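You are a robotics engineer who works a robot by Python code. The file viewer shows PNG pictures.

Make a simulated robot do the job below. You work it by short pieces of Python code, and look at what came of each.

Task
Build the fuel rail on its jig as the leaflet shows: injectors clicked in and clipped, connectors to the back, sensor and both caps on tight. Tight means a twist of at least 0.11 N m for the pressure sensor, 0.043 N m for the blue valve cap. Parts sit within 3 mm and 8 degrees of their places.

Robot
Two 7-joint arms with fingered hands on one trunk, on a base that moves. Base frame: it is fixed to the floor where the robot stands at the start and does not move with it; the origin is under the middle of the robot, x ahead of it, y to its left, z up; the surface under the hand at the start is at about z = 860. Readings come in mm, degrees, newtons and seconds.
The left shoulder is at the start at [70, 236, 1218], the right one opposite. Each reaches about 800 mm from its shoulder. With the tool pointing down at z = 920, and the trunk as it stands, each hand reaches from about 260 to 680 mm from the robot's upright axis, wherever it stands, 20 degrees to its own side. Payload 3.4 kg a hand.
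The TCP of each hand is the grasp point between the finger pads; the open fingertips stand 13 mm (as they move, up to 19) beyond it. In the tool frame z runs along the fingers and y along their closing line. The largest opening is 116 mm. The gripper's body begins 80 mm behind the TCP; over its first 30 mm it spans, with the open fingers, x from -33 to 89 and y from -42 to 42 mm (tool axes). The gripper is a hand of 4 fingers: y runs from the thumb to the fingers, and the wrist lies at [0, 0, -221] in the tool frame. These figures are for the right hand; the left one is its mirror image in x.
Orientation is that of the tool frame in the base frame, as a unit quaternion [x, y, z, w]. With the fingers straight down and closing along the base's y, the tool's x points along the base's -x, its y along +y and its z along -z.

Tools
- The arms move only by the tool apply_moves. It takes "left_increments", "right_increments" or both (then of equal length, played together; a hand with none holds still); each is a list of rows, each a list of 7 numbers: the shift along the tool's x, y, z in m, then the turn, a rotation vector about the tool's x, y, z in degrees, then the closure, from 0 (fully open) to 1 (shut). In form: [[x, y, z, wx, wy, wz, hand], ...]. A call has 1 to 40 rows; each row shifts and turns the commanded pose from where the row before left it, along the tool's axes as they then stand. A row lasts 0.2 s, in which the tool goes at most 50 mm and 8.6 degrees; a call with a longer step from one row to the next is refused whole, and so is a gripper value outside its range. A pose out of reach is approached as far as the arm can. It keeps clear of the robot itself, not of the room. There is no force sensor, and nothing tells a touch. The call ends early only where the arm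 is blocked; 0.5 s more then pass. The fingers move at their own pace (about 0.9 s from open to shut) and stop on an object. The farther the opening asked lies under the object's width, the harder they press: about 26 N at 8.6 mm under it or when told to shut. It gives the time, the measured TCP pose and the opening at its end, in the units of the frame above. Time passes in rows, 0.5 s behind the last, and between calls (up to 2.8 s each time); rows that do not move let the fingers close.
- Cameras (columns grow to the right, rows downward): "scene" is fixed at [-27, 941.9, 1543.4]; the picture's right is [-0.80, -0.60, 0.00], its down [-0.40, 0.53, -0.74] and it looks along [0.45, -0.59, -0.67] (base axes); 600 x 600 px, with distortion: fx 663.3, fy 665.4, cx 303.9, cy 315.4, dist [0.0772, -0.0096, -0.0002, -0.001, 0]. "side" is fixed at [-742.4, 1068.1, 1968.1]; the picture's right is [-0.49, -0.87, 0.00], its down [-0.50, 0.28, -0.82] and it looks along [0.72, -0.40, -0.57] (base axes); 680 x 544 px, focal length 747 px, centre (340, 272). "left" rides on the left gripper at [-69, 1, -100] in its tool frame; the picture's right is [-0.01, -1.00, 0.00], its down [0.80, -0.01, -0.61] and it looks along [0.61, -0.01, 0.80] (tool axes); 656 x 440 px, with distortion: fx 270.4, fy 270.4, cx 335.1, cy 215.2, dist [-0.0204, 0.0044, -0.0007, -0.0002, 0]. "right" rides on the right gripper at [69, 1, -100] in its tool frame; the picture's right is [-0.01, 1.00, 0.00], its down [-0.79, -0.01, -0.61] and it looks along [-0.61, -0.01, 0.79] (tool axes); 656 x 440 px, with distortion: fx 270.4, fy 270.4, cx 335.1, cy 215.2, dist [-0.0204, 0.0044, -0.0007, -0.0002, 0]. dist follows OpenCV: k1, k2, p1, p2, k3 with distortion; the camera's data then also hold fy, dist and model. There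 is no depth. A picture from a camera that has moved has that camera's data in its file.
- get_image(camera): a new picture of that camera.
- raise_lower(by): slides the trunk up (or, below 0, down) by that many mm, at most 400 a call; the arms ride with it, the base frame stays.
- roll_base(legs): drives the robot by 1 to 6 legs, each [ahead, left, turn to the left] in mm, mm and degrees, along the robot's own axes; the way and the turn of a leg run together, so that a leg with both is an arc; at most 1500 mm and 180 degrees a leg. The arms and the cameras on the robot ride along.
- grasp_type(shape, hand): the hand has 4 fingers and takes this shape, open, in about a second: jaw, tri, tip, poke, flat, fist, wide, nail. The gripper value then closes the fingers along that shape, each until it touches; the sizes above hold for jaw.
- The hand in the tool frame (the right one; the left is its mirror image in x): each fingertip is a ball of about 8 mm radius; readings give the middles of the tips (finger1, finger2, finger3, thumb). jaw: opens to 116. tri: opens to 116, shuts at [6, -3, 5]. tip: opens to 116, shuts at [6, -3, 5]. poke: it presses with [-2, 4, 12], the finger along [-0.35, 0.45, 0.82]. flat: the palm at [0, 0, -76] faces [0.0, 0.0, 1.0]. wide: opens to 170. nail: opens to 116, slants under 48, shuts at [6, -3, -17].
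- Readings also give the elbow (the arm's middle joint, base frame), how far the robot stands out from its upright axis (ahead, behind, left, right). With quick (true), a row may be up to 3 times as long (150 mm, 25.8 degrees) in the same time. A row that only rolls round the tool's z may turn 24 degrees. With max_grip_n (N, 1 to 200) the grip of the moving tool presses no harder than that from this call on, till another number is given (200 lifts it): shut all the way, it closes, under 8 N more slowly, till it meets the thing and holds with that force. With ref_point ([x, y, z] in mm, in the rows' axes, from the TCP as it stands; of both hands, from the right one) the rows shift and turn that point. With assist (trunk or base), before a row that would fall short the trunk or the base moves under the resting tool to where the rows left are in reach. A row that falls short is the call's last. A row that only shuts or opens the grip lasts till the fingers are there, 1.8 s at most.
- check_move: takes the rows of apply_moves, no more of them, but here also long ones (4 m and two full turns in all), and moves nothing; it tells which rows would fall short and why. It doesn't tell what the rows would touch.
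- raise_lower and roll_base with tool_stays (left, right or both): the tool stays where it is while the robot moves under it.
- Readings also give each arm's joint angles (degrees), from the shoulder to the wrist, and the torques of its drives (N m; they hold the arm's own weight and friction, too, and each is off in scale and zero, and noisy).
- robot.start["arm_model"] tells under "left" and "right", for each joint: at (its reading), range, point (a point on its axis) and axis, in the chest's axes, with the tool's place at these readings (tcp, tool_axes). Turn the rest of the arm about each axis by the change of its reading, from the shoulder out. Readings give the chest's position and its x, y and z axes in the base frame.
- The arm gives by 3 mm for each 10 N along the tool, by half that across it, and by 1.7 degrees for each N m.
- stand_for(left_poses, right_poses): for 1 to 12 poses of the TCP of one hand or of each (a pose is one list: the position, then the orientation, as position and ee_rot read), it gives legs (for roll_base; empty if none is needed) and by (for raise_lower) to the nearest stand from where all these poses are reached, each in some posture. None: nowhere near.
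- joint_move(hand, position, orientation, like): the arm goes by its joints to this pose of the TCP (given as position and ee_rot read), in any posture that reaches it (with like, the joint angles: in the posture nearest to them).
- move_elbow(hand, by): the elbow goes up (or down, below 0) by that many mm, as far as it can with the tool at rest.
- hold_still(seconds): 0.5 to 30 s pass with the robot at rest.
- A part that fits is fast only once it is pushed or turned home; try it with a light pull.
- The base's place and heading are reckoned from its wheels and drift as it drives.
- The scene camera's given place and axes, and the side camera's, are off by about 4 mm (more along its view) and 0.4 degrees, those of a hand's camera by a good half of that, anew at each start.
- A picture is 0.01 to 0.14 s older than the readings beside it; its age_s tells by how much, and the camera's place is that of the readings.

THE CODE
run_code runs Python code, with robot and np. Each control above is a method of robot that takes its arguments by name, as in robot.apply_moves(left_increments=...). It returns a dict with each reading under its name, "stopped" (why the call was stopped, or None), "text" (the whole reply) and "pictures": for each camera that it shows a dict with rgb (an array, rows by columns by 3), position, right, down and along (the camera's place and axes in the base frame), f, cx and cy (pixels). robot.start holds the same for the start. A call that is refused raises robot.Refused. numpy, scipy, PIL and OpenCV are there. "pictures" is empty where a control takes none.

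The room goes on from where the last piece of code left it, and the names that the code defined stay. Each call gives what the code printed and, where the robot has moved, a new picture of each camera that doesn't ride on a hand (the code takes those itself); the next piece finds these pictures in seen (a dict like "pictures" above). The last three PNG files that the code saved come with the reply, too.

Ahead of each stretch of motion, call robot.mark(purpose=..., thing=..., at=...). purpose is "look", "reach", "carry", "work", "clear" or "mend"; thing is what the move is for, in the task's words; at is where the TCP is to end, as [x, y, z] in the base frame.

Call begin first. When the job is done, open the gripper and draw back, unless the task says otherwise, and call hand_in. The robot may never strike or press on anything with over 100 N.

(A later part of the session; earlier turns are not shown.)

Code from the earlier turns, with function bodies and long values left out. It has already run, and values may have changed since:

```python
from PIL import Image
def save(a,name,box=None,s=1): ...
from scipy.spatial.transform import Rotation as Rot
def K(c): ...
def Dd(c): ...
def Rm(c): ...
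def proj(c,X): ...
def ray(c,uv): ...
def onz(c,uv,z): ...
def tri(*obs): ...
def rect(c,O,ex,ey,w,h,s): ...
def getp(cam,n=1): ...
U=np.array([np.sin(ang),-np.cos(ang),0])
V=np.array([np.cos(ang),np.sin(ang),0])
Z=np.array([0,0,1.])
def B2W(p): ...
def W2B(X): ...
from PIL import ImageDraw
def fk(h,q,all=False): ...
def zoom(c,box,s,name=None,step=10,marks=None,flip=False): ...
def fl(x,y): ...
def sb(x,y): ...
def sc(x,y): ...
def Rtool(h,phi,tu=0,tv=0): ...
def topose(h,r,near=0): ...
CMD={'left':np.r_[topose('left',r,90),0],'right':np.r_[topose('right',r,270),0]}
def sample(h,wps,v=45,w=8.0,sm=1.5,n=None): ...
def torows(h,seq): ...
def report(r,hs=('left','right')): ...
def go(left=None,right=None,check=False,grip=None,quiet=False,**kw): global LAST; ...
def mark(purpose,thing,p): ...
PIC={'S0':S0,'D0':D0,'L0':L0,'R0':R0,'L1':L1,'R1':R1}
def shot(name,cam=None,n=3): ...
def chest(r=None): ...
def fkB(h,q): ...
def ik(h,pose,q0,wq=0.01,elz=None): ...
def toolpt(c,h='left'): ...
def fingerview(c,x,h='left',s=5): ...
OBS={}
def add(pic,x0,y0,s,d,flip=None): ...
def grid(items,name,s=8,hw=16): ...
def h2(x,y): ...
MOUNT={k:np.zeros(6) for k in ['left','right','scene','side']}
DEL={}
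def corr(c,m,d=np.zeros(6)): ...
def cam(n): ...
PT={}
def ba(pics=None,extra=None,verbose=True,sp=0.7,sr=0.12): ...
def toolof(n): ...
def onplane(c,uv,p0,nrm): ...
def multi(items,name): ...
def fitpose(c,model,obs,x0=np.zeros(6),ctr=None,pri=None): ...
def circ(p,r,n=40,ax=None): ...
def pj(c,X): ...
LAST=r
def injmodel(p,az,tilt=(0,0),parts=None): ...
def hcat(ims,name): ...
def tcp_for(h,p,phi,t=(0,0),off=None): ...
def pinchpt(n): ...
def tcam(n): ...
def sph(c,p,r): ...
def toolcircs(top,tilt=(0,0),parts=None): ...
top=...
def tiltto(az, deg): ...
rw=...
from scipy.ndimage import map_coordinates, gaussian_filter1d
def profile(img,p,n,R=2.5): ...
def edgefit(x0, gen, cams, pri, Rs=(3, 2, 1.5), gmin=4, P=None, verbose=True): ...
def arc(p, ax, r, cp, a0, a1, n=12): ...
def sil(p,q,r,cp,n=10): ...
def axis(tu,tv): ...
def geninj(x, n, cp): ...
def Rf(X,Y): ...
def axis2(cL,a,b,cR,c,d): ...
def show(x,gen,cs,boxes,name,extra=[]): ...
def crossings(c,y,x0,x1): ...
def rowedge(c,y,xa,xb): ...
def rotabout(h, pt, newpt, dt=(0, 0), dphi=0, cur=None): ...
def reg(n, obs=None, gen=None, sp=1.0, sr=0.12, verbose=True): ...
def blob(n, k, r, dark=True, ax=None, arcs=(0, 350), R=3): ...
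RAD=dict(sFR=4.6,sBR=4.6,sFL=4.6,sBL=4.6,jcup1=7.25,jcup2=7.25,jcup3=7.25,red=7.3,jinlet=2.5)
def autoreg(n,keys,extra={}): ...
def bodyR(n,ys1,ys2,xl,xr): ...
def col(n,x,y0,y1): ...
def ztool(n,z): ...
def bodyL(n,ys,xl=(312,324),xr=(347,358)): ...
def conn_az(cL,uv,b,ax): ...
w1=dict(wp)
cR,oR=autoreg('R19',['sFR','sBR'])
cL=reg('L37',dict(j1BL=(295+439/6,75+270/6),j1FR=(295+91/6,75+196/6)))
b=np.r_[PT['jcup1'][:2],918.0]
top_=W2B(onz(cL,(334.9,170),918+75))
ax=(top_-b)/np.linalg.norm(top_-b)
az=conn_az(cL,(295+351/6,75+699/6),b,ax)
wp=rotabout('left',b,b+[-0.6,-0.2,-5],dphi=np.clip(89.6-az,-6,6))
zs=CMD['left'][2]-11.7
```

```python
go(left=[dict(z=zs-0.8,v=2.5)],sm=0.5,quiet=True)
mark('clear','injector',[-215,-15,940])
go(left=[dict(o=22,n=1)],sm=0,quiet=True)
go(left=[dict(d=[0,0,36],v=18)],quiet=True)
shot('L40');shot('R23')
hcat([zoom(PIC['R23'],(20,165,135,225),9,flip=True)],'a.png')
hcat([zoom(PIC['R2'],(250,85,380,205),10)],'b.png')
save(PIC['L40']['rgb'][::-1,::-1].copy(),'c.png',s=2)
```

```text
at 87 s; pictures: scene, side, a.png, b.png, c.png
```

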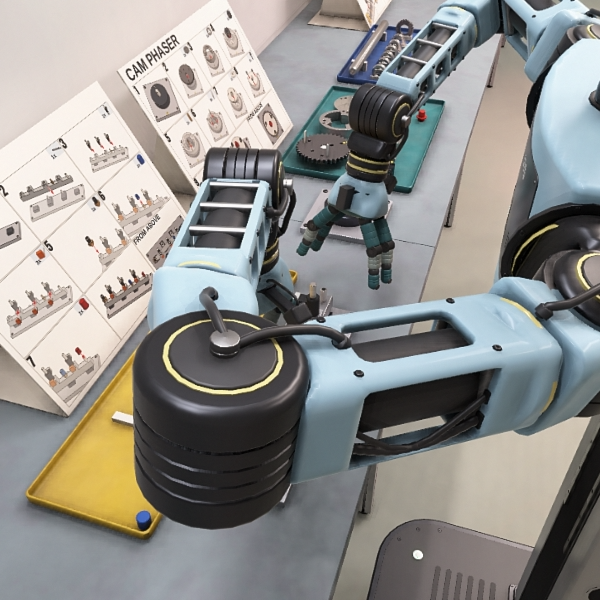

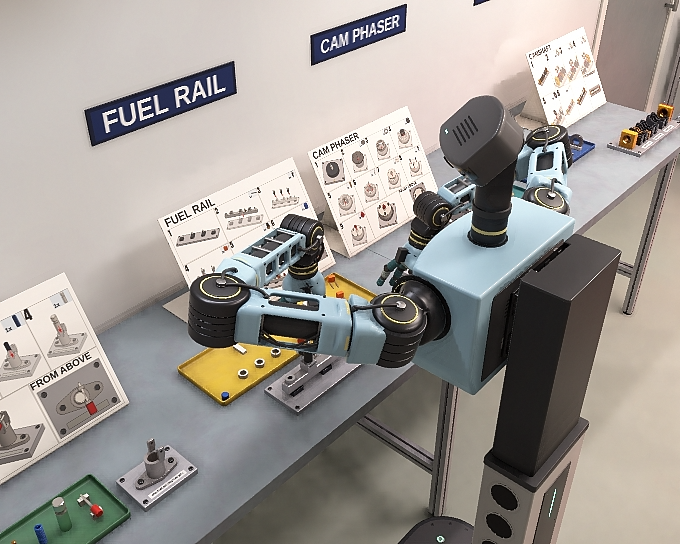

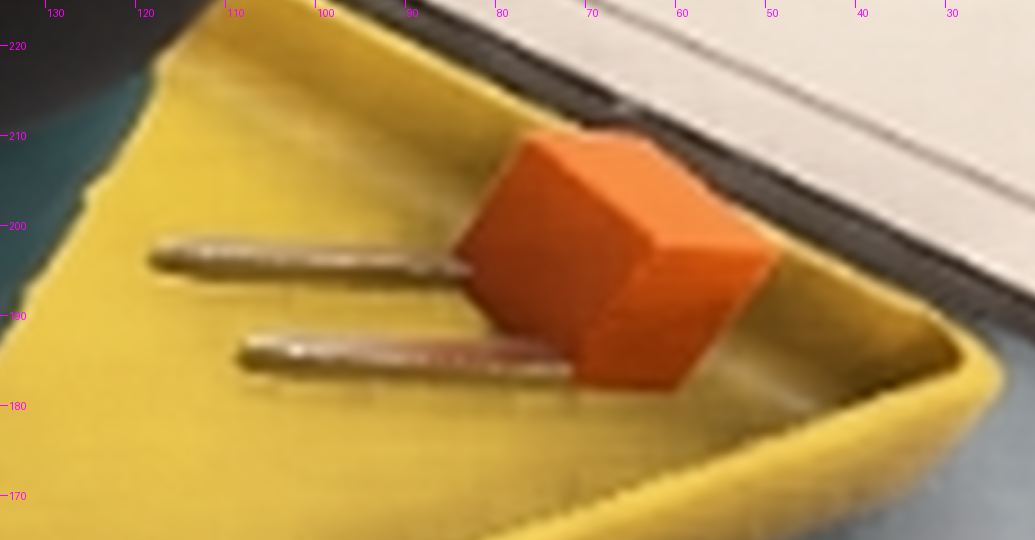

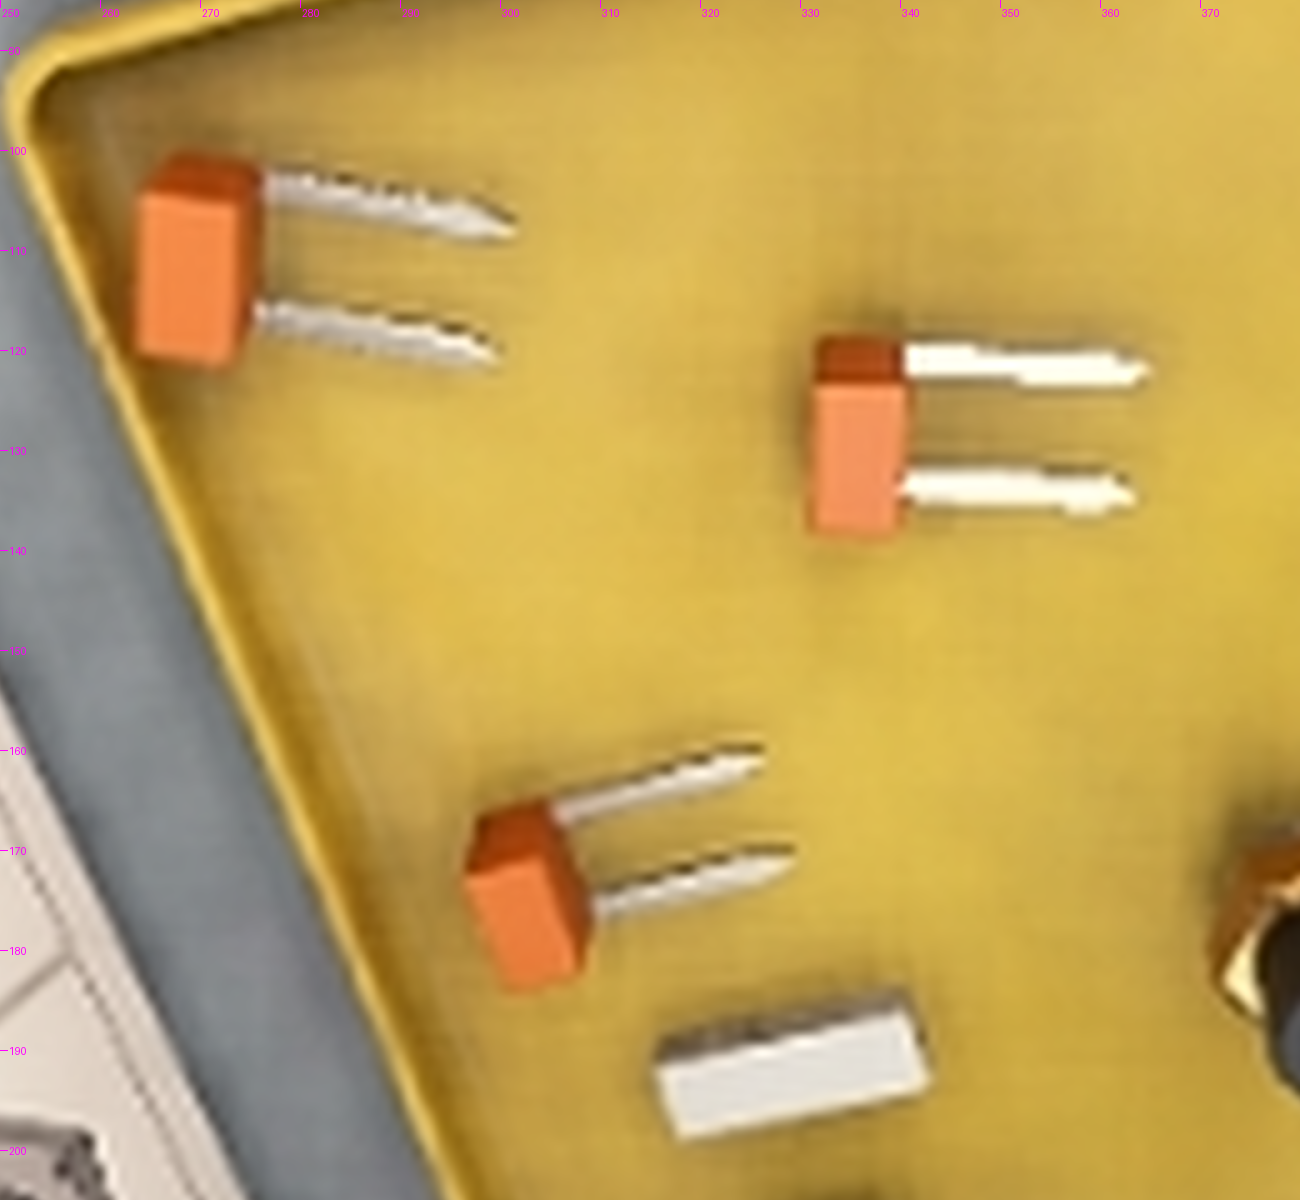

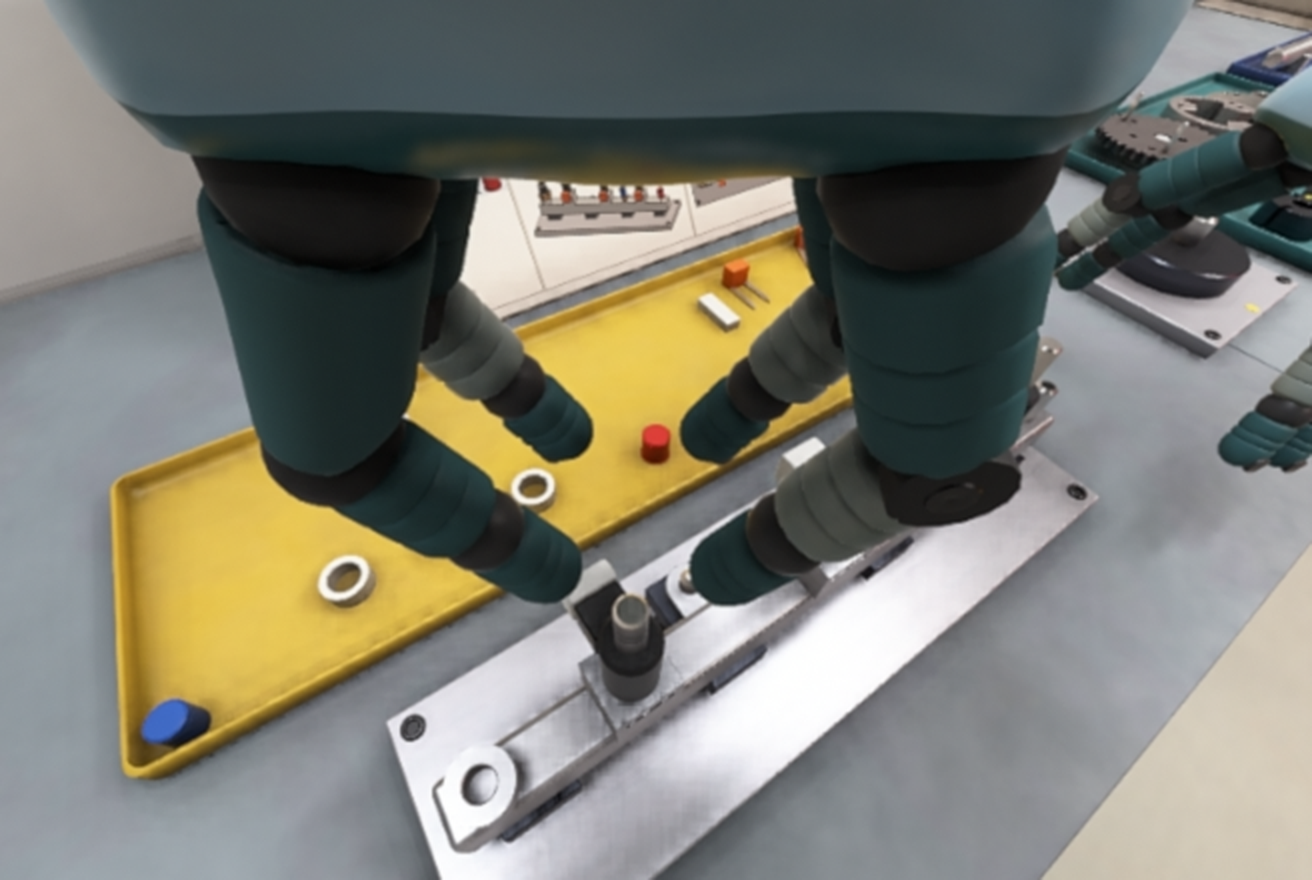

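```python
DEL['R23']=DEL['R19'].copy();cR,oR=autoreg('R23',['sFR','sBR'])
def r2(X,Y): return (250+X/10,85+Y/10)
def r23(X,Y): return (135-X/9,225-Y/9)
c2=cam('R2')
for k,a,b in [('RF',(238,204),(658,247)),('RB',(140,196),(780,250)),('LF',(230,368),(527,133)),('LB',(135,353),(638,133)),('RFb',(266,165),(572,383)),('RBb',(178,152),(678,391)),('tR',(520,233),(235,353)),('tL',(503,356),(147,259)),('traycorner',(22,75),(985,365))]:
    X,e=tri((c2,r2(*a)),(cR,r23(*b)));print(k,W2B(X),e)
CL={}
for nm,tp,tips in [('C',[(140,196),(238,204),(230,368),(135,353)],[(520,233),(503,356)]),('B',[(813,384),(906,384),(899,538),(809,534)],[(1153,369),(1139,495)]),('A',[(464,878),(543,866),(583,975),(508,995)],[(770,757),(798,856)])]:
    T=np.array([W2B(onz(c2,r2(*q),880)) for q in tp]);t=np.array([W2B(onz(c2,r2(*q),864)) for q in tips])
    d=t.mean(0)-T.mean(0);CL[nm]=(T.mean(0),np.degrees(np.arctan2(d[1],d[0]))%360);print(nm,CL[nm],d,np.linalg.norm(t[0]-t[1]),[np.linalg.norm(T[i]-T[i-1]).round(1) for i in range(4)])
print('leaflet foot',W2B(onz(c2,h2(402,107),861)),W2B(onz(c2,h2(646,606),861)))
```

```text
R23 reg [-0.03 -0.1   0.28  0.01 -0.    0.  ] {'sFR': [0.1, -0.0], 'sBR': [-0.1, 0.0]}
RF [223.66 204.2  879.06] [array([0.2, 0.3]), array([-0.5, -0.3])]
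RB [227.38 213.68 879.02] [array([0., 0.]), array([-0.1, -0. ])]
LF [208.47 211.74 879.09] [array([0. , 0.1]), array([-0.1, -0.1])]
LB [212.53 220.72 879.37] [array([0.2, 0.2]), array([-0.4, -0.2])]
RFb [224.03 203.93 864.37] [array([-0. , -0.1]), array([0.1, 0.1])]
RBb [227.75 212.69 863.78] [array([-0.1, -0.1]), array([0.2, 0.1])]
tR [210.14 180.09 864.17] [array([-0.1, -0.2]), array([0.3, 0.2])]
tL [197.69 186.46 863.68] [array([-0., -0.]), array([0., 0.])]
traycorner [240.5  221.9  874.08] [array([0.1, 0.2]), array([-0.3, -0.2])]
C (array([218.38, 212.35, 880.  ]), np.float64(243.44621504322274)) [-14.56 -29.13 -16.  ] 13.655759840380131 [np.float64(16.3), np.float64(10.0), np.float64(17.1), np.float64(10.0)]
B (array([181.26, 149.88, 880.  ]), np.float64(250.28900083106117)) [-11.14 -31.1  -16.  ] 14.534190270752827 [np.float64(16.6), np.float64(9.9), np.float64(17.0), np.float64(9.9)]
A (array([136.23, 204.01, 880.  ]), np.float64(269.3835435400781)) [ -0.35 -32.36 -16.  ] 13.957095200326133 [np.float64(16.7), np.float64(9.7), np.float64(15.5), np.float64(9.8)]
leaflet foot [286.04 259.42 861.  ] [-138.28  262.97  861.  ]
at 87 s; pictures: none, as the robot has not moved
```

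```python
cR=cam('R23')
def lines(c,u0,v0,v1,zs):
    out=[]
    for z in zs:
        X=np.array([[u0,v,z] for v in np.linspace(v0,v1,40)]);uv=pj(c,X)
        out.append(map_coordinates(c['rgb'].astype(float).mean(2),[uv[:,1],uv[:,0]],order=1).mean())
    return np.array(out)
zs=np.arange(912,928,.25)
for n in ['R6','R7','R23']:
    c=cam(n) if n in DEL else corr(PIC[n],MOUNT['right'],DEL['R6'])
    l=lines(c,105.3,-12,6,zs);print(n,[(z,int(a)) for z,a,p_,q_ in zip(zs[1:],l[1:],l,l[2:]) if a>p_ and a>q_])
a=rect(cam('R6'),B2W([72,-15.1,930]),U,-Z,42,28,14);b=rect(cam('S0'),B2W([-16,177.5,918]),U,-Z,42,28,14)
c30=rect(cam('L36'),B2W([-110,-13.5,930]),U,-Z,42,28,14)
save(np.hstack([a,b,c30]),'a.png')
save(top(cam('R2'),160,260,160,260,874,9,grid=10),'b.png')
obsL=[dict(p=[-215,-8,1005],phi=205,t=tiltto(20,10),o=116),dict(p=[-228,-18,935],phi=200,t=tiltto(20,18),v=20)]
pB=tcp_for('right',np.r_[CL['B'][0][:2],874.5],CL['B'][1])
rw=[dict(d=[0,5,55],t=tiltto(160,10),v=30),dict(p=pB+[0,0,75],phi=CL['B'][1],t=[0,0]),dict(p=pB)]
go(left=obsL,right=rw,check=True)
go(right=[dict(p=[180,100,1020],t=[0,0],phi=360),dict(p=[60,-80,1020],phi=450),dict(p=[-90,-75,960]),dict(p=[-90,-70,933]),dict(p=[-90,-38,933]),dict(p=[0,-75,933]),dict(p=[92,-75,933]),dict(p=[92,-38,933])],check=True)
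```

```text
R6 [(np.float64(914.5), 82), (np.float64(917.5), 113), (np.float64(921.25), 104), (np.float64(925.75), 121)]
R7 [(np.float64(914.5), 83), (np.float64(917.5), 111), (np.float64(921.5), 104), (np.float64(925.5), 117)]
R23 [(np.float64(914.0), 92), (np.float64(917.25), 120), (np.float64(921.5), 107), (np.float64(925.25), 124), (np.float64(927.25), 69)]
Traceback (most recent call last):
  File "code63", line 16, in <module>
    save(top(cam('R2'),160,260,160,260,874,9,grid=10),'b.png')
         ~~~^^^^^^^^^^^^^^^^^^^^^^^^^^^^^^^^^^^^^^^^^
TypeError: 'list' object is not callable
at 87 s; pictures: a.png
```

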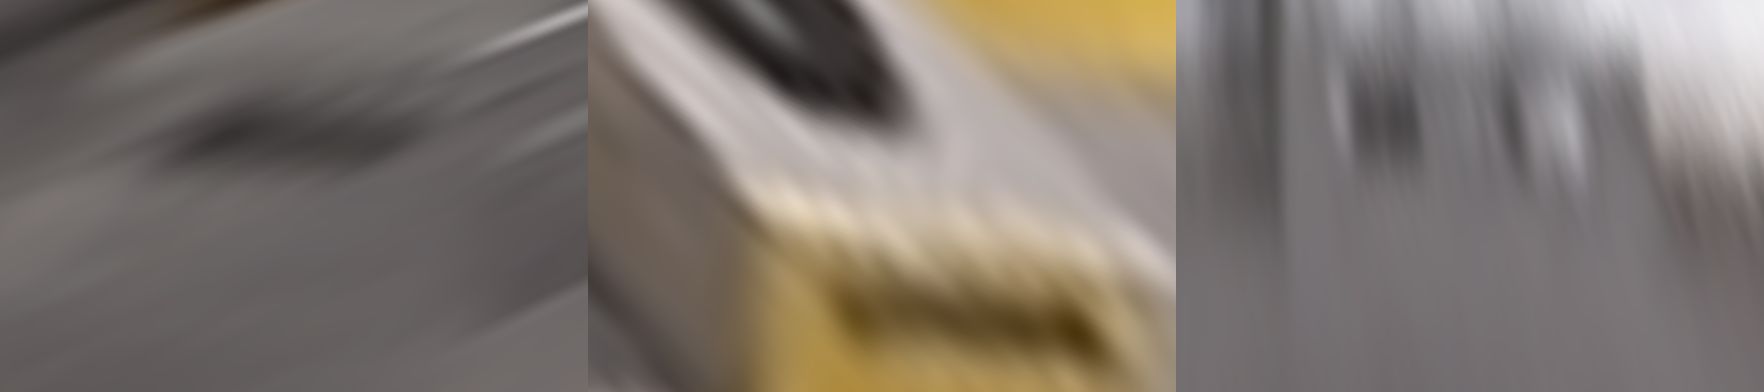

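```python
def topv(c,u0,u1,v0,v1,z,s,grid=10):
    im=Image.fromarray(rect(c,B2W([u0,v1,z]),U,-V,u1-u0,v1-v0,s));d=ImageDraw.Draw(im)
    for u in range(int(np.ceil(u0/grid))*grid,int(u1),grid):
        d.line([((u-u0)*s,0),((u-u0)*s,8)],fill=(255,0,255));d.text(((u-u0)*s+2,8),str(u),fill=(255,0,255))
    for v in range(int(np.ceil(v0/grid))*grid,int(v1),grid):
        d.line([(0,(v1-v)*s),(8,(v1-v)*s)],fill=(255,0,255));d.text((10,(v1-v)*s-4),str(v),fill=(255,0,255))
    return im
hcat([topv(cam(n),175,255,170,250,874,8) for n in ['R2','R23']],'b.png')
obsL=[dict(p=[-215,-8,1005],phi=205,t=tiltto(20,10),o=116),dict(p=[-228,-18,935],phi=200,t=tiltto(20,18),v=20)]
pB=tcp_for('right',np.r_[CL['B'][0][:2],874.5],CL['B'][1])
rw=[dict(d=[0,5,55],t=tiltto(160,10),v=30),dict(p=pB+[0,0,75],phi=CL['B'][1],t=[0,0]),dict(p=pB)]
_=go(left=obsL,right=rw,check=True)
_=go(right=[dict(p=[180,100,1020],t=[0,0],phi=360),dict(p=[60,-80,1020],phi=450),dict(p=[-90,-75,960]),dict(p=[-90,-70,933]),dict(p=[-90,-38,933]),dict(p=[0,-75,933]),dict(p=[92,-75,933]),dict(p=[92,-38,933])],check=True)
```

```text
17 rows; every row is in reach
left fingertips at the last pose, as now bent (base frame): [[235.0, 675.0, 926.0], [258.0, 647.0, 938.0], [287.0, 671.0, 938.0], [265.0, 698.0, 925.0]]
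right fingertips at the last pose, as now bent (base frame): [[552.0, 405.0, 875.0], [590.0, 404.0, 875.0], [588.0, 272.0, 875.0], [550.0, 273.0, 875.0]]
27 rows; right hand would fall short: row 20, 21 (row 20: the arm would meet the other arm; short by 3.0 mm and 0.0 degrees; another posture of the arm reaches the last pose; with assist the robot looks for a place from which the rows are in reach)
right fingertips at the last pose, as now bent (base frame): [[383.0, 306.0, 929.0], [347.0, 294.0, 929.0], [305.0, 419.0, 930.0], [341.0, 431.0, 930.0]]
at 87 s; pictures: scene, side, b.png
```

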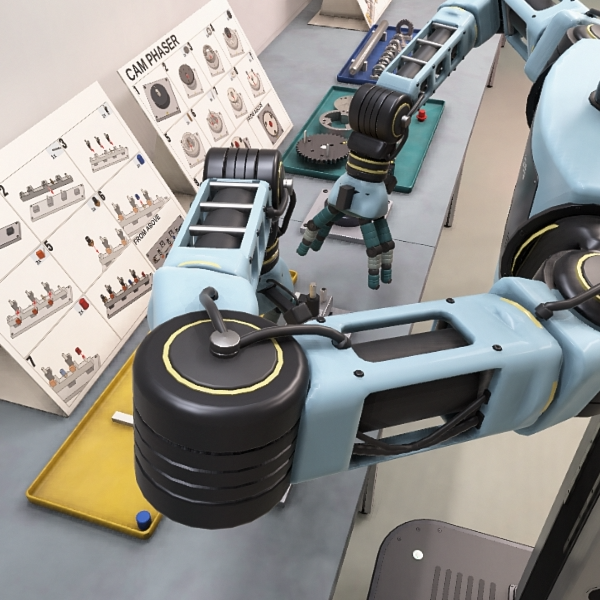

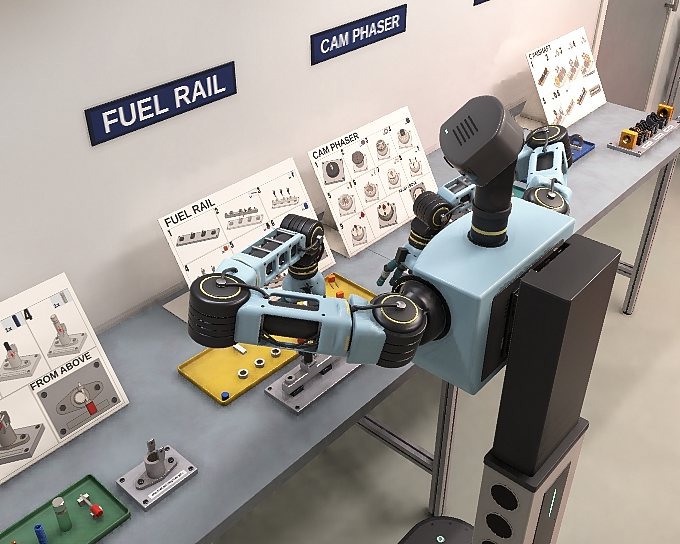

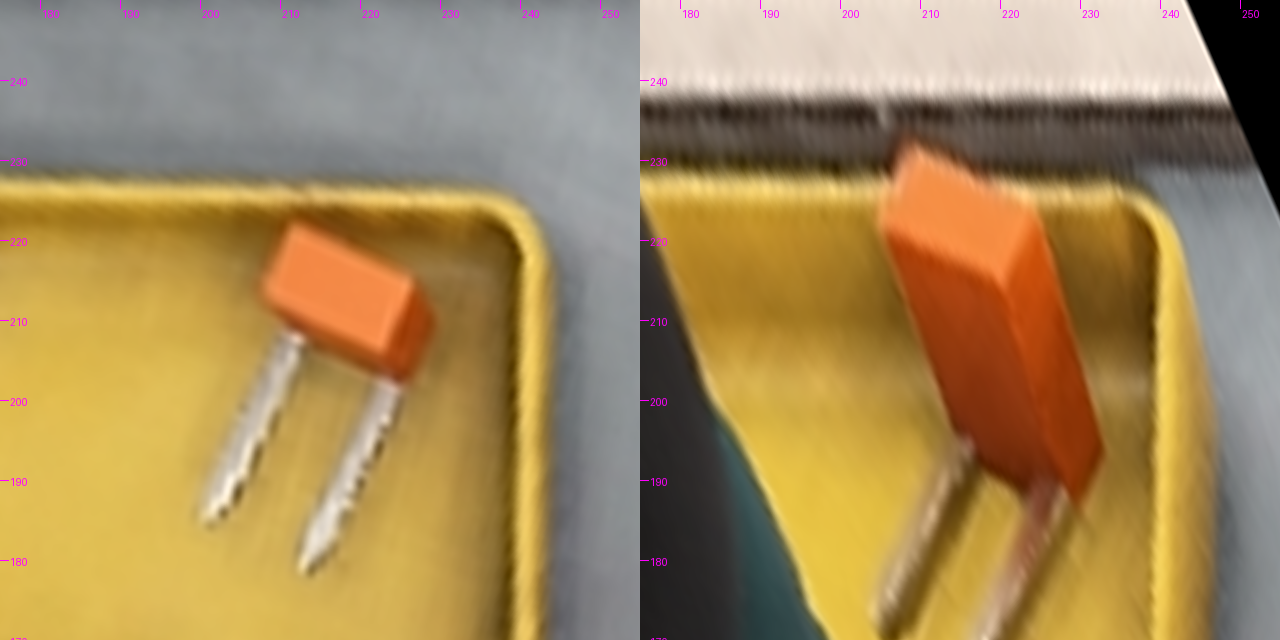

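```python
OFFR=[19,0,5]
pB=tcp_for('right',np.r_[CL['B'][0][:2],874.7],CL['B'][1],off=OFFR)
mark('reach','clip',pB)
rw=[dict(d=[0,5,50],t=tiltto(160,10),v=30),dict(p=pB+[0,-10,75],phi=CL['B'][1],t=[0,0],o=40),dict(p=pB+[0,0,32],o=28,v=15)]
go(left=obsL,right=rw)
shot('L41');shot('R24')
save(PIC['L41']['rgb'][::-1,::-1].copy(),'a.png',s=2);save(PIC['R24']['rgb'][::-1,::-1].copy(),'b.png',s=2)
print(LAST['right_fingertips'])
```

```text
left meas [-229.05  -19.32  934.1   200.09    6.21  -16.86] m-cmd [-1.05 -1.32 -0.9   0.09  0.06  0.06] open 115.9 
   q [92.7, 96.7, -108.2, 135.6, -91.6, 64.0, 56.6] tq [3.26, -1.49, 4.53, 1.59, 0.07, -0.2, -0.11]
right meas [191.19 167.84 912.9  250.17   0.11   0.32] m-cmd [ 3.52  0.08  1.2  -0.12  0.11  0.32] open 27.6 
   q [100.8, 28.6, -119.7, 84.7, -77.3, 66.6, 161.1] tq [19.46, 0.33, 4.94, -1.43, 0.02, 0.09, 0.1]
t 92.1 stopped None chest [33.2, 301.9, 1217.3]
[[19.2, 20.9, 5.3], [-19.3, 20.9, 5.1], [-18.9, -20.6, 4.6], [19.4, -22.5, 5.4]]
at 92 s; pictures: scene, side, a.png, b.png
```

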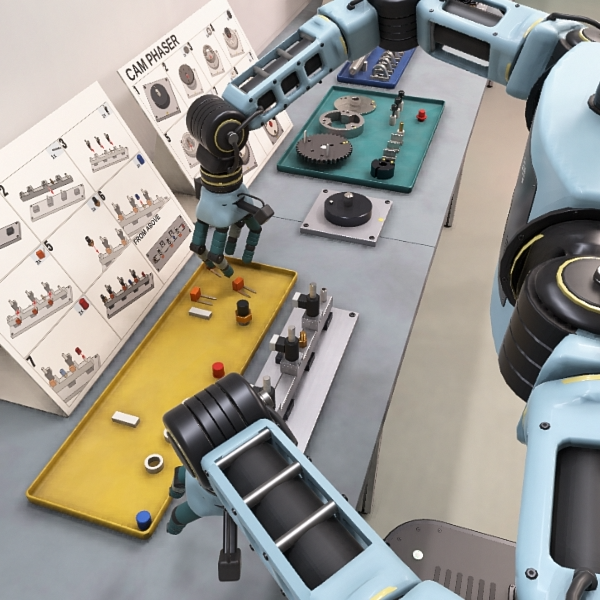

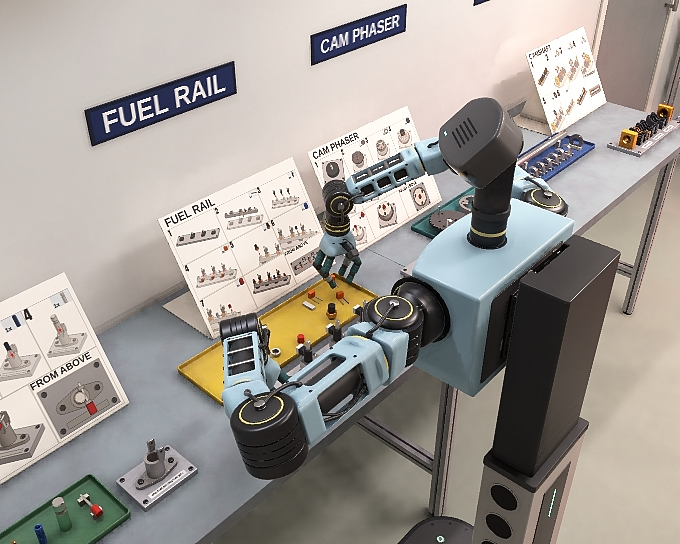

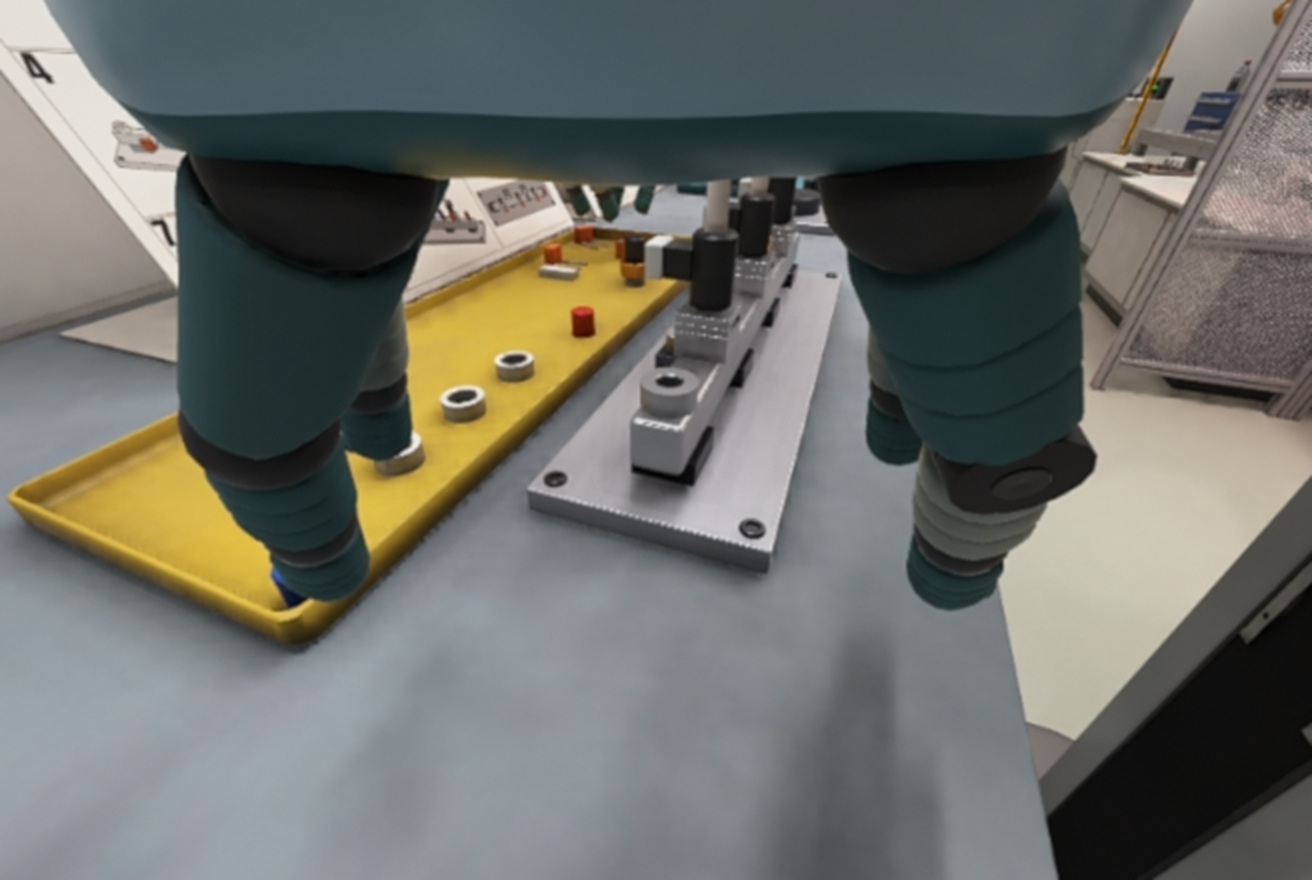

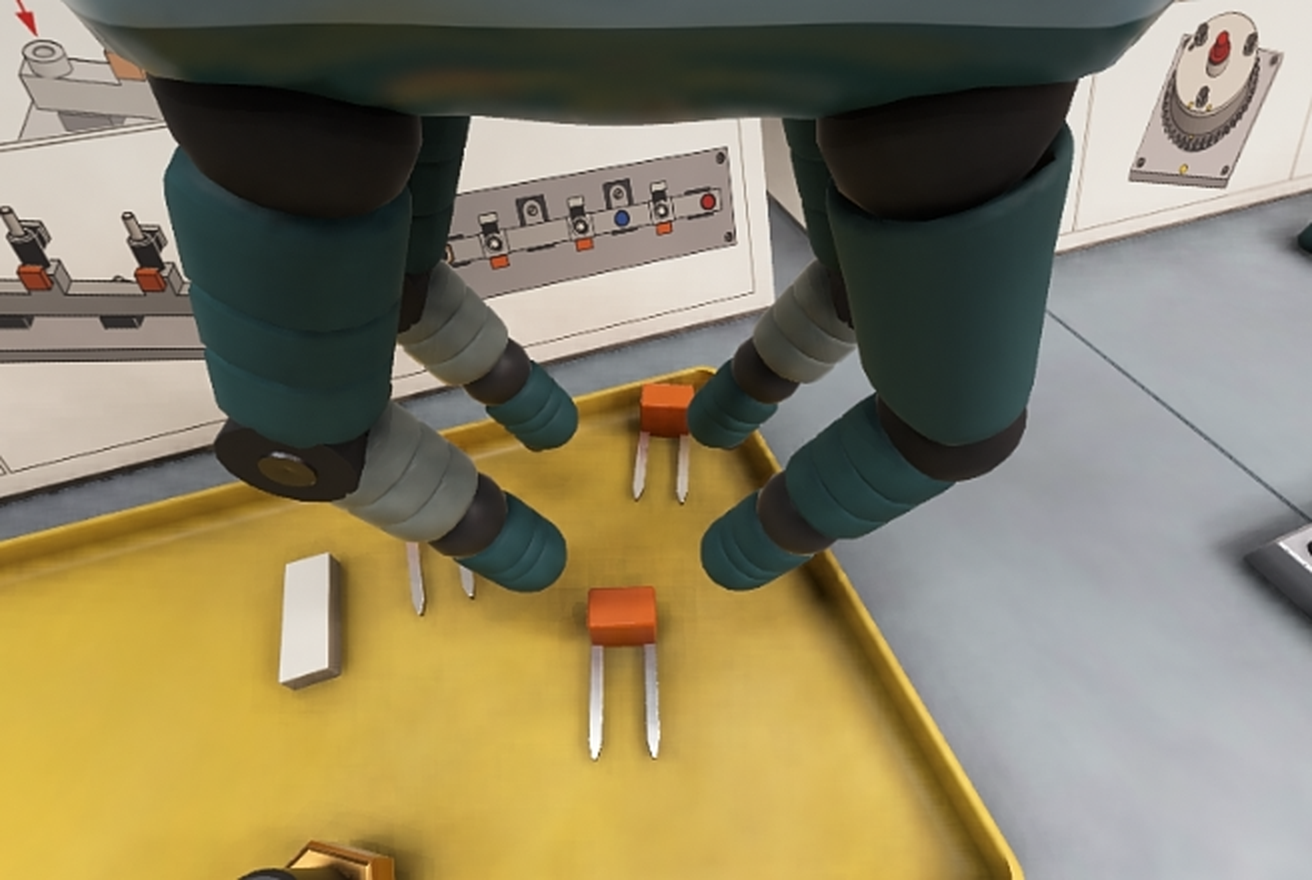

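```python
hcat([zoom(PIC['R24'],(310,50,380,160),9,flip=True),zoom(PIC['R24'],(290,175,350,260),11,flip=True)],'a.png')
zoom(PIC['L41'],(225,160,400,355),7,'b.png',flip=True)
```

```text
at 92 s; pictures: a.png, b.png
```

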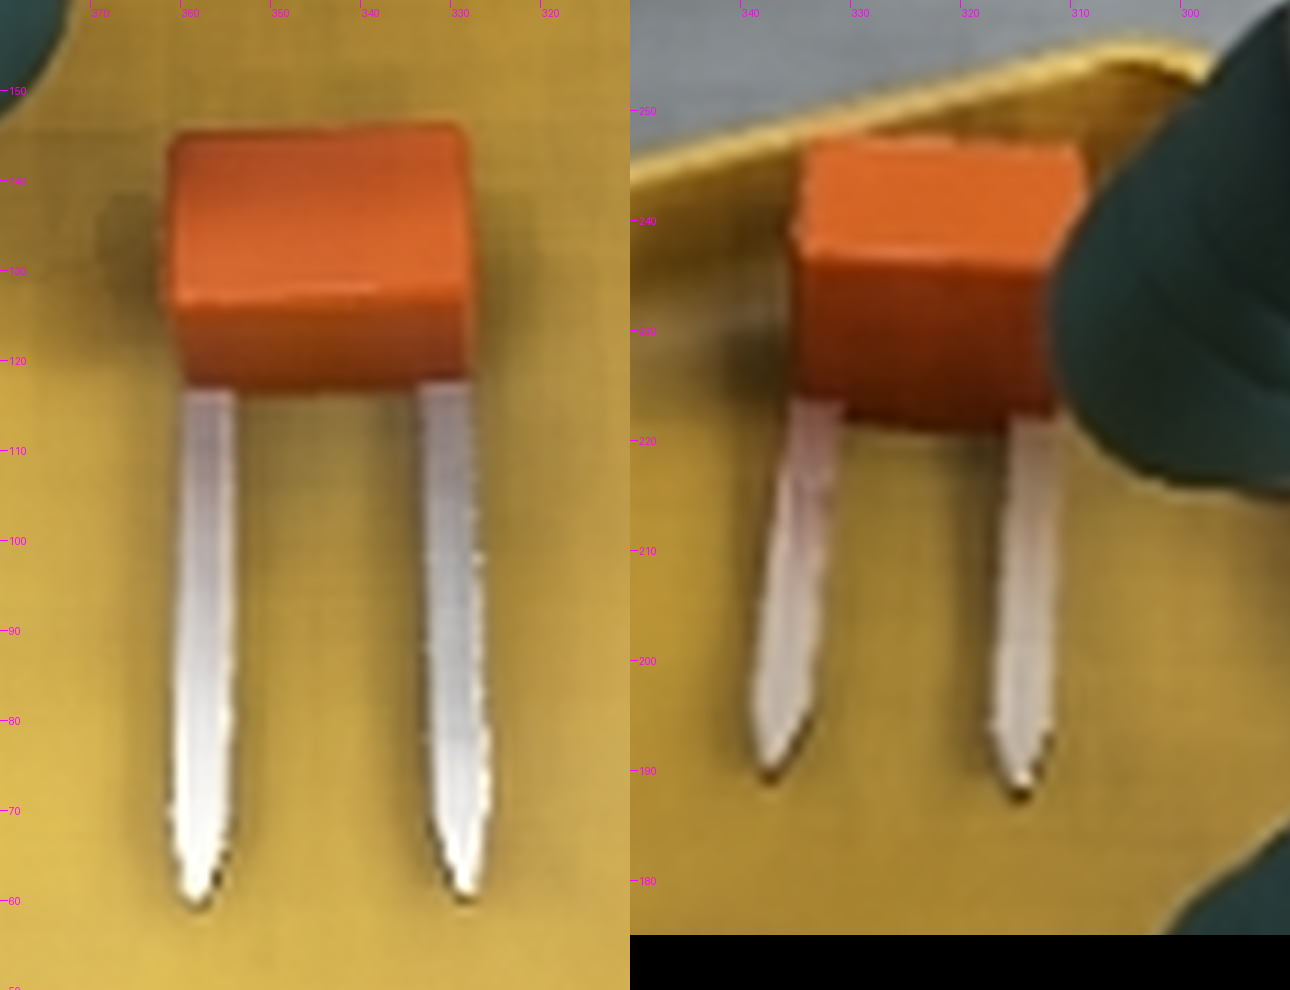

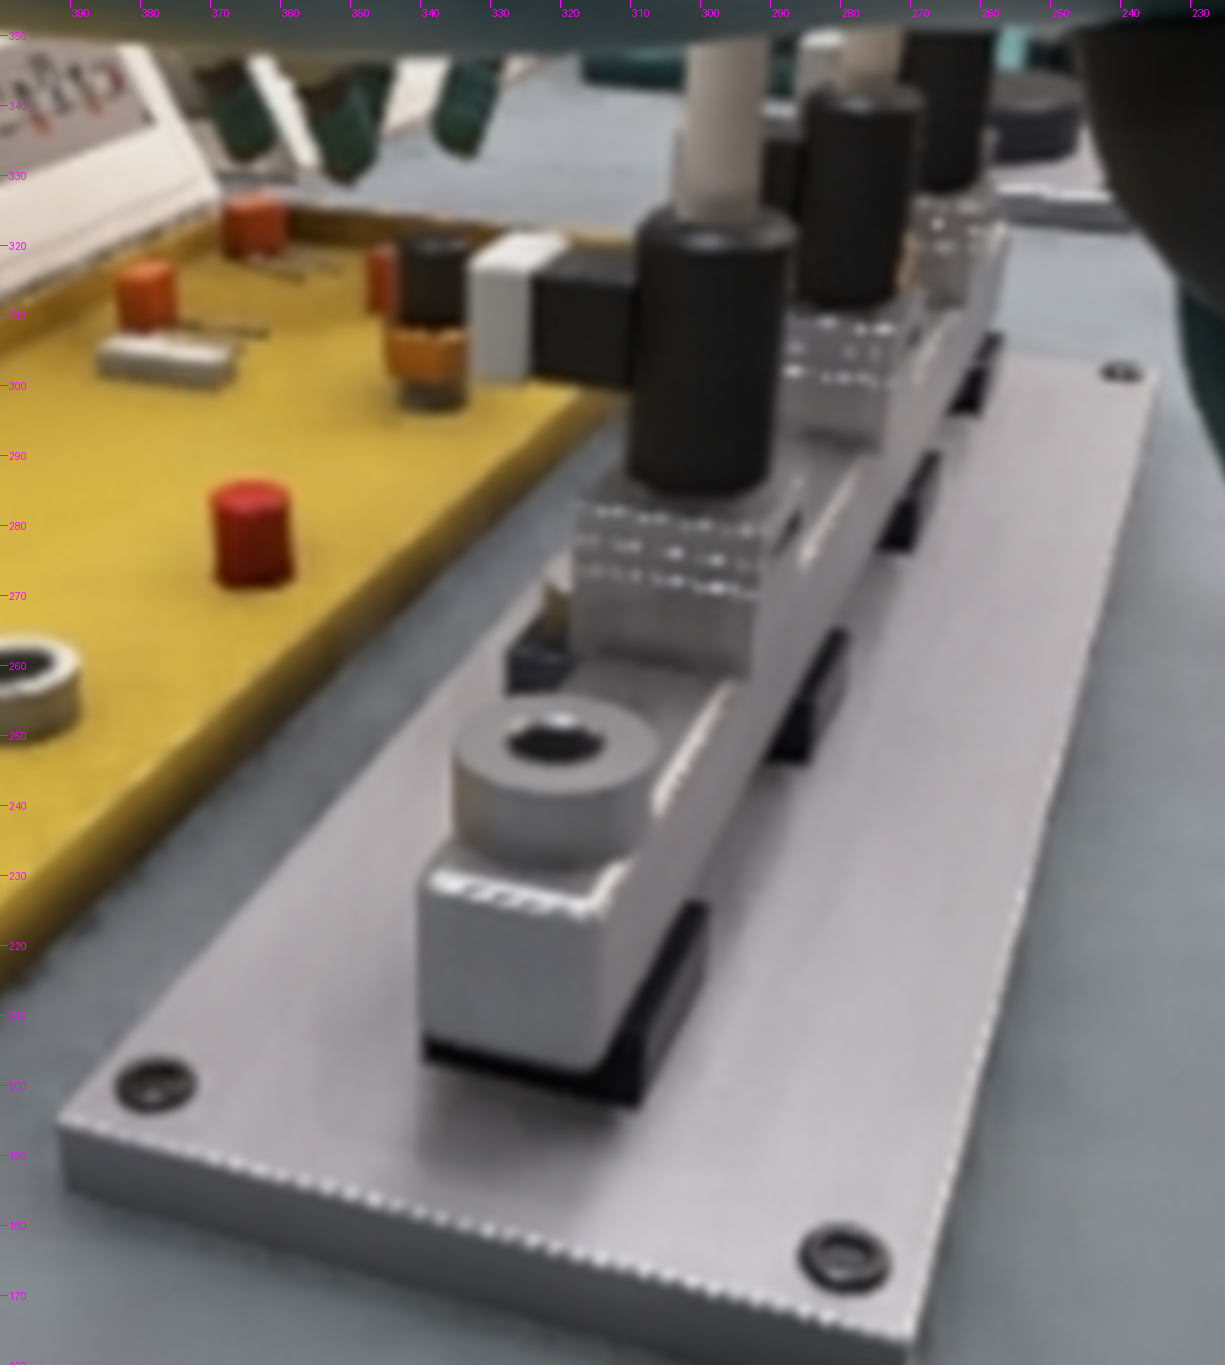

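```python
add('R24',0,0,9,dict(BLB=(172,133),BRB=(463,122),BRF=(475,292),BLF=(163,303),BtL=(197,908),BtR=(467,903)),flip=(380,160))
add('R24',0,0,11,dict(CLB=(178,136),CRB=(448,146),CLF=(163,253),CtL=(139,783),CtR=(390,801)),flip=(350,260))
add('R2',250,85,10,dict(BRB=(813,384),BRF=(906,384),BLF=(899,538),BLB=(809,534),BtR=(1153,369),BtL=(1139,495),CRB=(140,196),CRF=(238,204),CLF=(230,368),CLB=(135,353),CtR=(520,233),CtL=(503,356)))
add('R23',0,0,9,dict(CRF=(658,247),CRB=(780,250),CLF=(527,133),CLB=(638,133),CtR=(235,353),CtL=(147,259)),flip=(135,225));OBS['R23'].update(oR)
for k in ['pinR','b3BR','b3BL']: OBS['R2'].pop(k,None)
add('L41',0,0,7,dict(sBL=(156,1085),sFL=(845,1258),sFR=(1121,372),jport=(556,741),red=(249,492)),flip=(400,355))
PT['jport']=np.array([-146,-1,918.5]);RAD.update(jport=5.2,blue=7.3)
cL,o40=autoreg('L40',['sBL','sFR','red','blue']);o40['jport']=blob('L40','jport',5.2);OBS['L40']=o40
grid([('L40',v,k) for k,v in o40.items()],'a.png')
import time;t0=time.time()
ba(verbose=['jport','jcup2','jcup3','blue','red','sens','jvalve','jinlet','BLB','BRB','BRF','BLF','BtL','BtR','CLB','CRB','CRF','CLF','CtL','CtR','sBL','sFL','sBR','sFR']);print(time.time()-t0)
print(toolof('R24')-CMD['right'][:6])
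```

```text
L40 reg [ 0.58  1.32  0.26 -0.09 -0.01 -0.  ] {'sBL': [0.5, 0.1], 'sFR': [-0.3, 0.3], 'red': [0.3, -0.4], 'blue': [-0.3, -0.0]}
left [-1.86  2.35 -0.01  0.    0.08 -0.1 ] +- [0.42 0.79 0.96 0.07 0.07 0.08]
right [-1.31 -1.87  1.05 -0.04  0.09 -0.03] +- [0.56 0.96 1.   0.1  0.1  0.09]
scene [ -5.57  -7.85 -10.85  -0.29   0.8   -0.  ] +- [1.96 2.08 1.7  0.12 0.12 0.12]
L4 rms 0.17 [-0.84  0.75  0.4   0.02  0.04  0.  ] []
L3 rms 0.24 [-0.18  0.21 -0.02 -0.05  0.07 -0.05] [('k1c', [0.1, -0.8])]
L2 rms 0.29 [-0.79  0.6   0.43 -0.09  0.11  0.05] [('pinL', [0.1, 0.9])]
R1 rms 0.28 [-0.63  0.01 -0.07 -0.01  0.09 -0.02] [('c2FL', [-0.1, 0.9]), ('c2FR', [-0.1, 1.0])]
S0 rms 0.28  [('pinR', [0.3, -0.9])]
R2 rms 0.18 [-1.12  0.7   0.08  0.13  0.03  0.1 ] []
L6 rms 0.18 [ 1.6   0.19 -0.17 -0.16  0.03  0.03] []
L7 rms 0.22 [-0.3  -0.32 -0.62  0.19 -0.1  -0.11] []
L5 rms 0.15 [ 0.42 -1.18  0.86 -0.08 -0.03  0.04] []
L8 rms 0.41 [-0.29  1.28  1.11  0.11 -0.08 -0.01] [('red', [0.1, 1.1])]
L9 rms 0.18 [ 0.31 -0.48 -0.    0.05 -0.05  0.08] []
L12 rms 0.27 [-0.37  0.1  -0.02 -0.04  0.1  -0.03] []
L10 rms 0.14 [ 0.32 -0.61 -0.49 -0.07  0.    0.05] []
L11 rms 0.29 [ 0.23 -0.28 -0.39 -0.04 -0.09  0.08] []
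L13 rms 0.21 [-0.39 -0.87 -0.58 -0.   -0.   -0.04] []
R5 rms 0.19 [ 1.19  0.02 -0.79 -0.07 -0.01 -0.07] []
L18 rms 0.32 [ 0.12 -0.67 -0.36 -0.01  0.02 -0.06] [('j3FR', [0.4, 0.8])]
R24 rms 0.10 [ 0.01 -0.35  0.35 -0.02 -0.02  0.04] []
R23 rms 0.13 [-0.09 -0.13  0.12  0.    0.03 -0.02] []
L41 rms 0.19 [ 0.12  0.15 -0.34  0.13  0.07 -0.05] []
L40 rms 0.17 [ 0.47  0.84  0.26 -0.06 -0.01  0.04] []
red [ -3.6 105.  879.8] [0.4 0.4 1.1]
sens [108.  111.3 901.7] [0.5 0.4 1.2]
sBL [-164.7   39.9  872.6] [0.5 0.5 1.1]
sFL [-165.3  -41.9  872.6] [0.5 0.5 1.1]
sBR [167.1  37.6 872.3] [0.4 0.4 1.2]
blue [-242.4   92.3  879.3] [0.5 0.5 1.2]
sFR [166.5 -44.4 872.4] [0.5 0.4 1.2]
BRB [190.  152.5 878.3] [0.5 0.5 1.6]
BRF [187.2 143.1 877.9] [0.5 0.5 1.6]
BLF [170.8 148.3 878.2] [0.5 0.5 1.7]
BLB [174.1 157.6 878.4] [0.5 0.5 1.6]
BtR [176.9 117.  864. ] [0.5 0.4 1.8]
BtL [163.4 121.5 864.9] [0.5 0.4 1.9]
CRB [227.4 214.  879.3] [0.5 0.6 1.4]
CRF [223.5 204.6 879. ] [0.5 0.6 1.4]
CLF [208.4 212.2 879. ] [0.5 0.6 1.4]
CLB [212.4 220.9 879.3] [0.5 0.6 1.4]
CtR [210.4 180.3 864.4] [0.5 0.5 1.4]
CtL [197.5 187.  863.5] [0.5 0.5 1.4]
jcup2 [  1.1  -2.  925.8] [0.4 0.4 1.2]
jcup3 [ 92.6  -2.8 925.7] [0.5 0.4 1.2]
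jvalve [ 46.8  -2.2 929.5] [0.4 0.4 1.2]
jinlet [147.5  -3.  927.8] [0.5 0.4 1.2]
jport [-144.2   -1.6  915.5] [0.5 0.5 1.2]
20.464131355285645
[ 2.87 -1.65  1.65  0.03  0.03  0.33]
at 92 s; pictures: a.png
```

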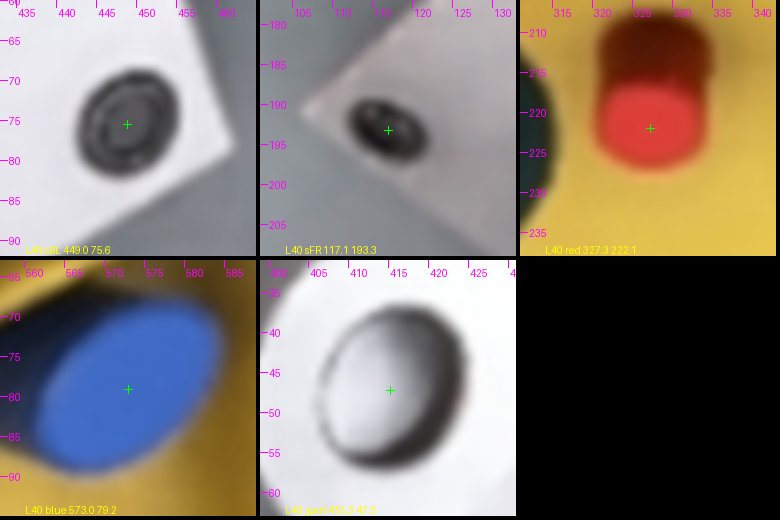

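```python
CMD['right'][:6]+=np.array([3.2,-0.8,1.3,0,0.05,0.3])
def clippose(k):
    c=np.mean([PT[k+a] for a in ('LB','RB','RF','LF')],0);d=(PT[k+'tL']+PT[k+'tR'])/2-c
    return c,np.degrees(np.arctan2(d[1],d[0]))%360
def dirv(a): return np.array([np.cos(np.radians(a)),np.sin(np.radians(a)),0])
cB,aB=clippose('B');print(cB,aB)
g=np.r_[cB[:2],874.8]-1.3*dirv(aB);p=tcp_for('right',g,aB,off=OFFR)
go(right=[dict(p=p+[0,0,15],phi=aB,t=[0,0],o=27,v=12),dict(p=p,v=6)])
c=shot('R25');tc=tcam('R25');print(toolof('R25')-CMD['right'][:6],LAST['right_fingertips'])
def clipmodel(top,az=0,pitch=0,roll=0):
    # frame: x along the prongs, z up; origin in the middle of the block's top
    Rr=Rot.from_euler('ZYX',[az,pitch,roll],degrees=True).as_matrix()
    L=[[[5,8.5,0],[5,-8.5,0],[-5,-8.5,0],[-5,8.5,0],[5,8.5,0]],[[5,8.5,0],[5,8.5,-16],[5,-8.5,-16],[5,-8.5,0]]]
    for s in (1,-1): L.append([[5,s*8.5,-13.6],[29,s*8.5,-13.6],[32.8,s*7.05,-14.8],[29,s*5.6,-13.6],[5,s*5.6,-13.6]])
    return [np.asarray(top)+np.array(l)@Rr.T for l in L]
zoom(c,(275,55,400,250),5.5,'a.png',flip=True,marks=[proj(tc,x*[1,1,-1]) for x in clipmodel([20.3,0,-1])]+[proj(tc,sph(tc,q,8)) for q in LAST['right_fingertips']])
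```

```text
[180.53 150.38 878.19] 251.57149184049723
right meas [185.29 169.43 881.   251.66  -0.22  -0.29] m-cmd [-1.66 -0.21  1.2   0.09 -0.22 -0.29] open 27.6 
   q [96.6, 25.6, -120.5, 80.8, -78.9, 64.1, 159.6] tq [18.53, -0.36, 4.6, -1.68, -0.1, -0.02, 0.16]
t 93.7 stopped None chest [33.3, 302.0, 1217.3]
[-2.28  0.95  0.4   0.1  -0.1  -0.28] [[19.2, 20.9, 5.3], [-19.3, 20.9, 5.1], [-18.9, -20.6, 4.6], [19.4, -22.5, 5.4]]
at 94 s; pictures: scene, side, a.png
```

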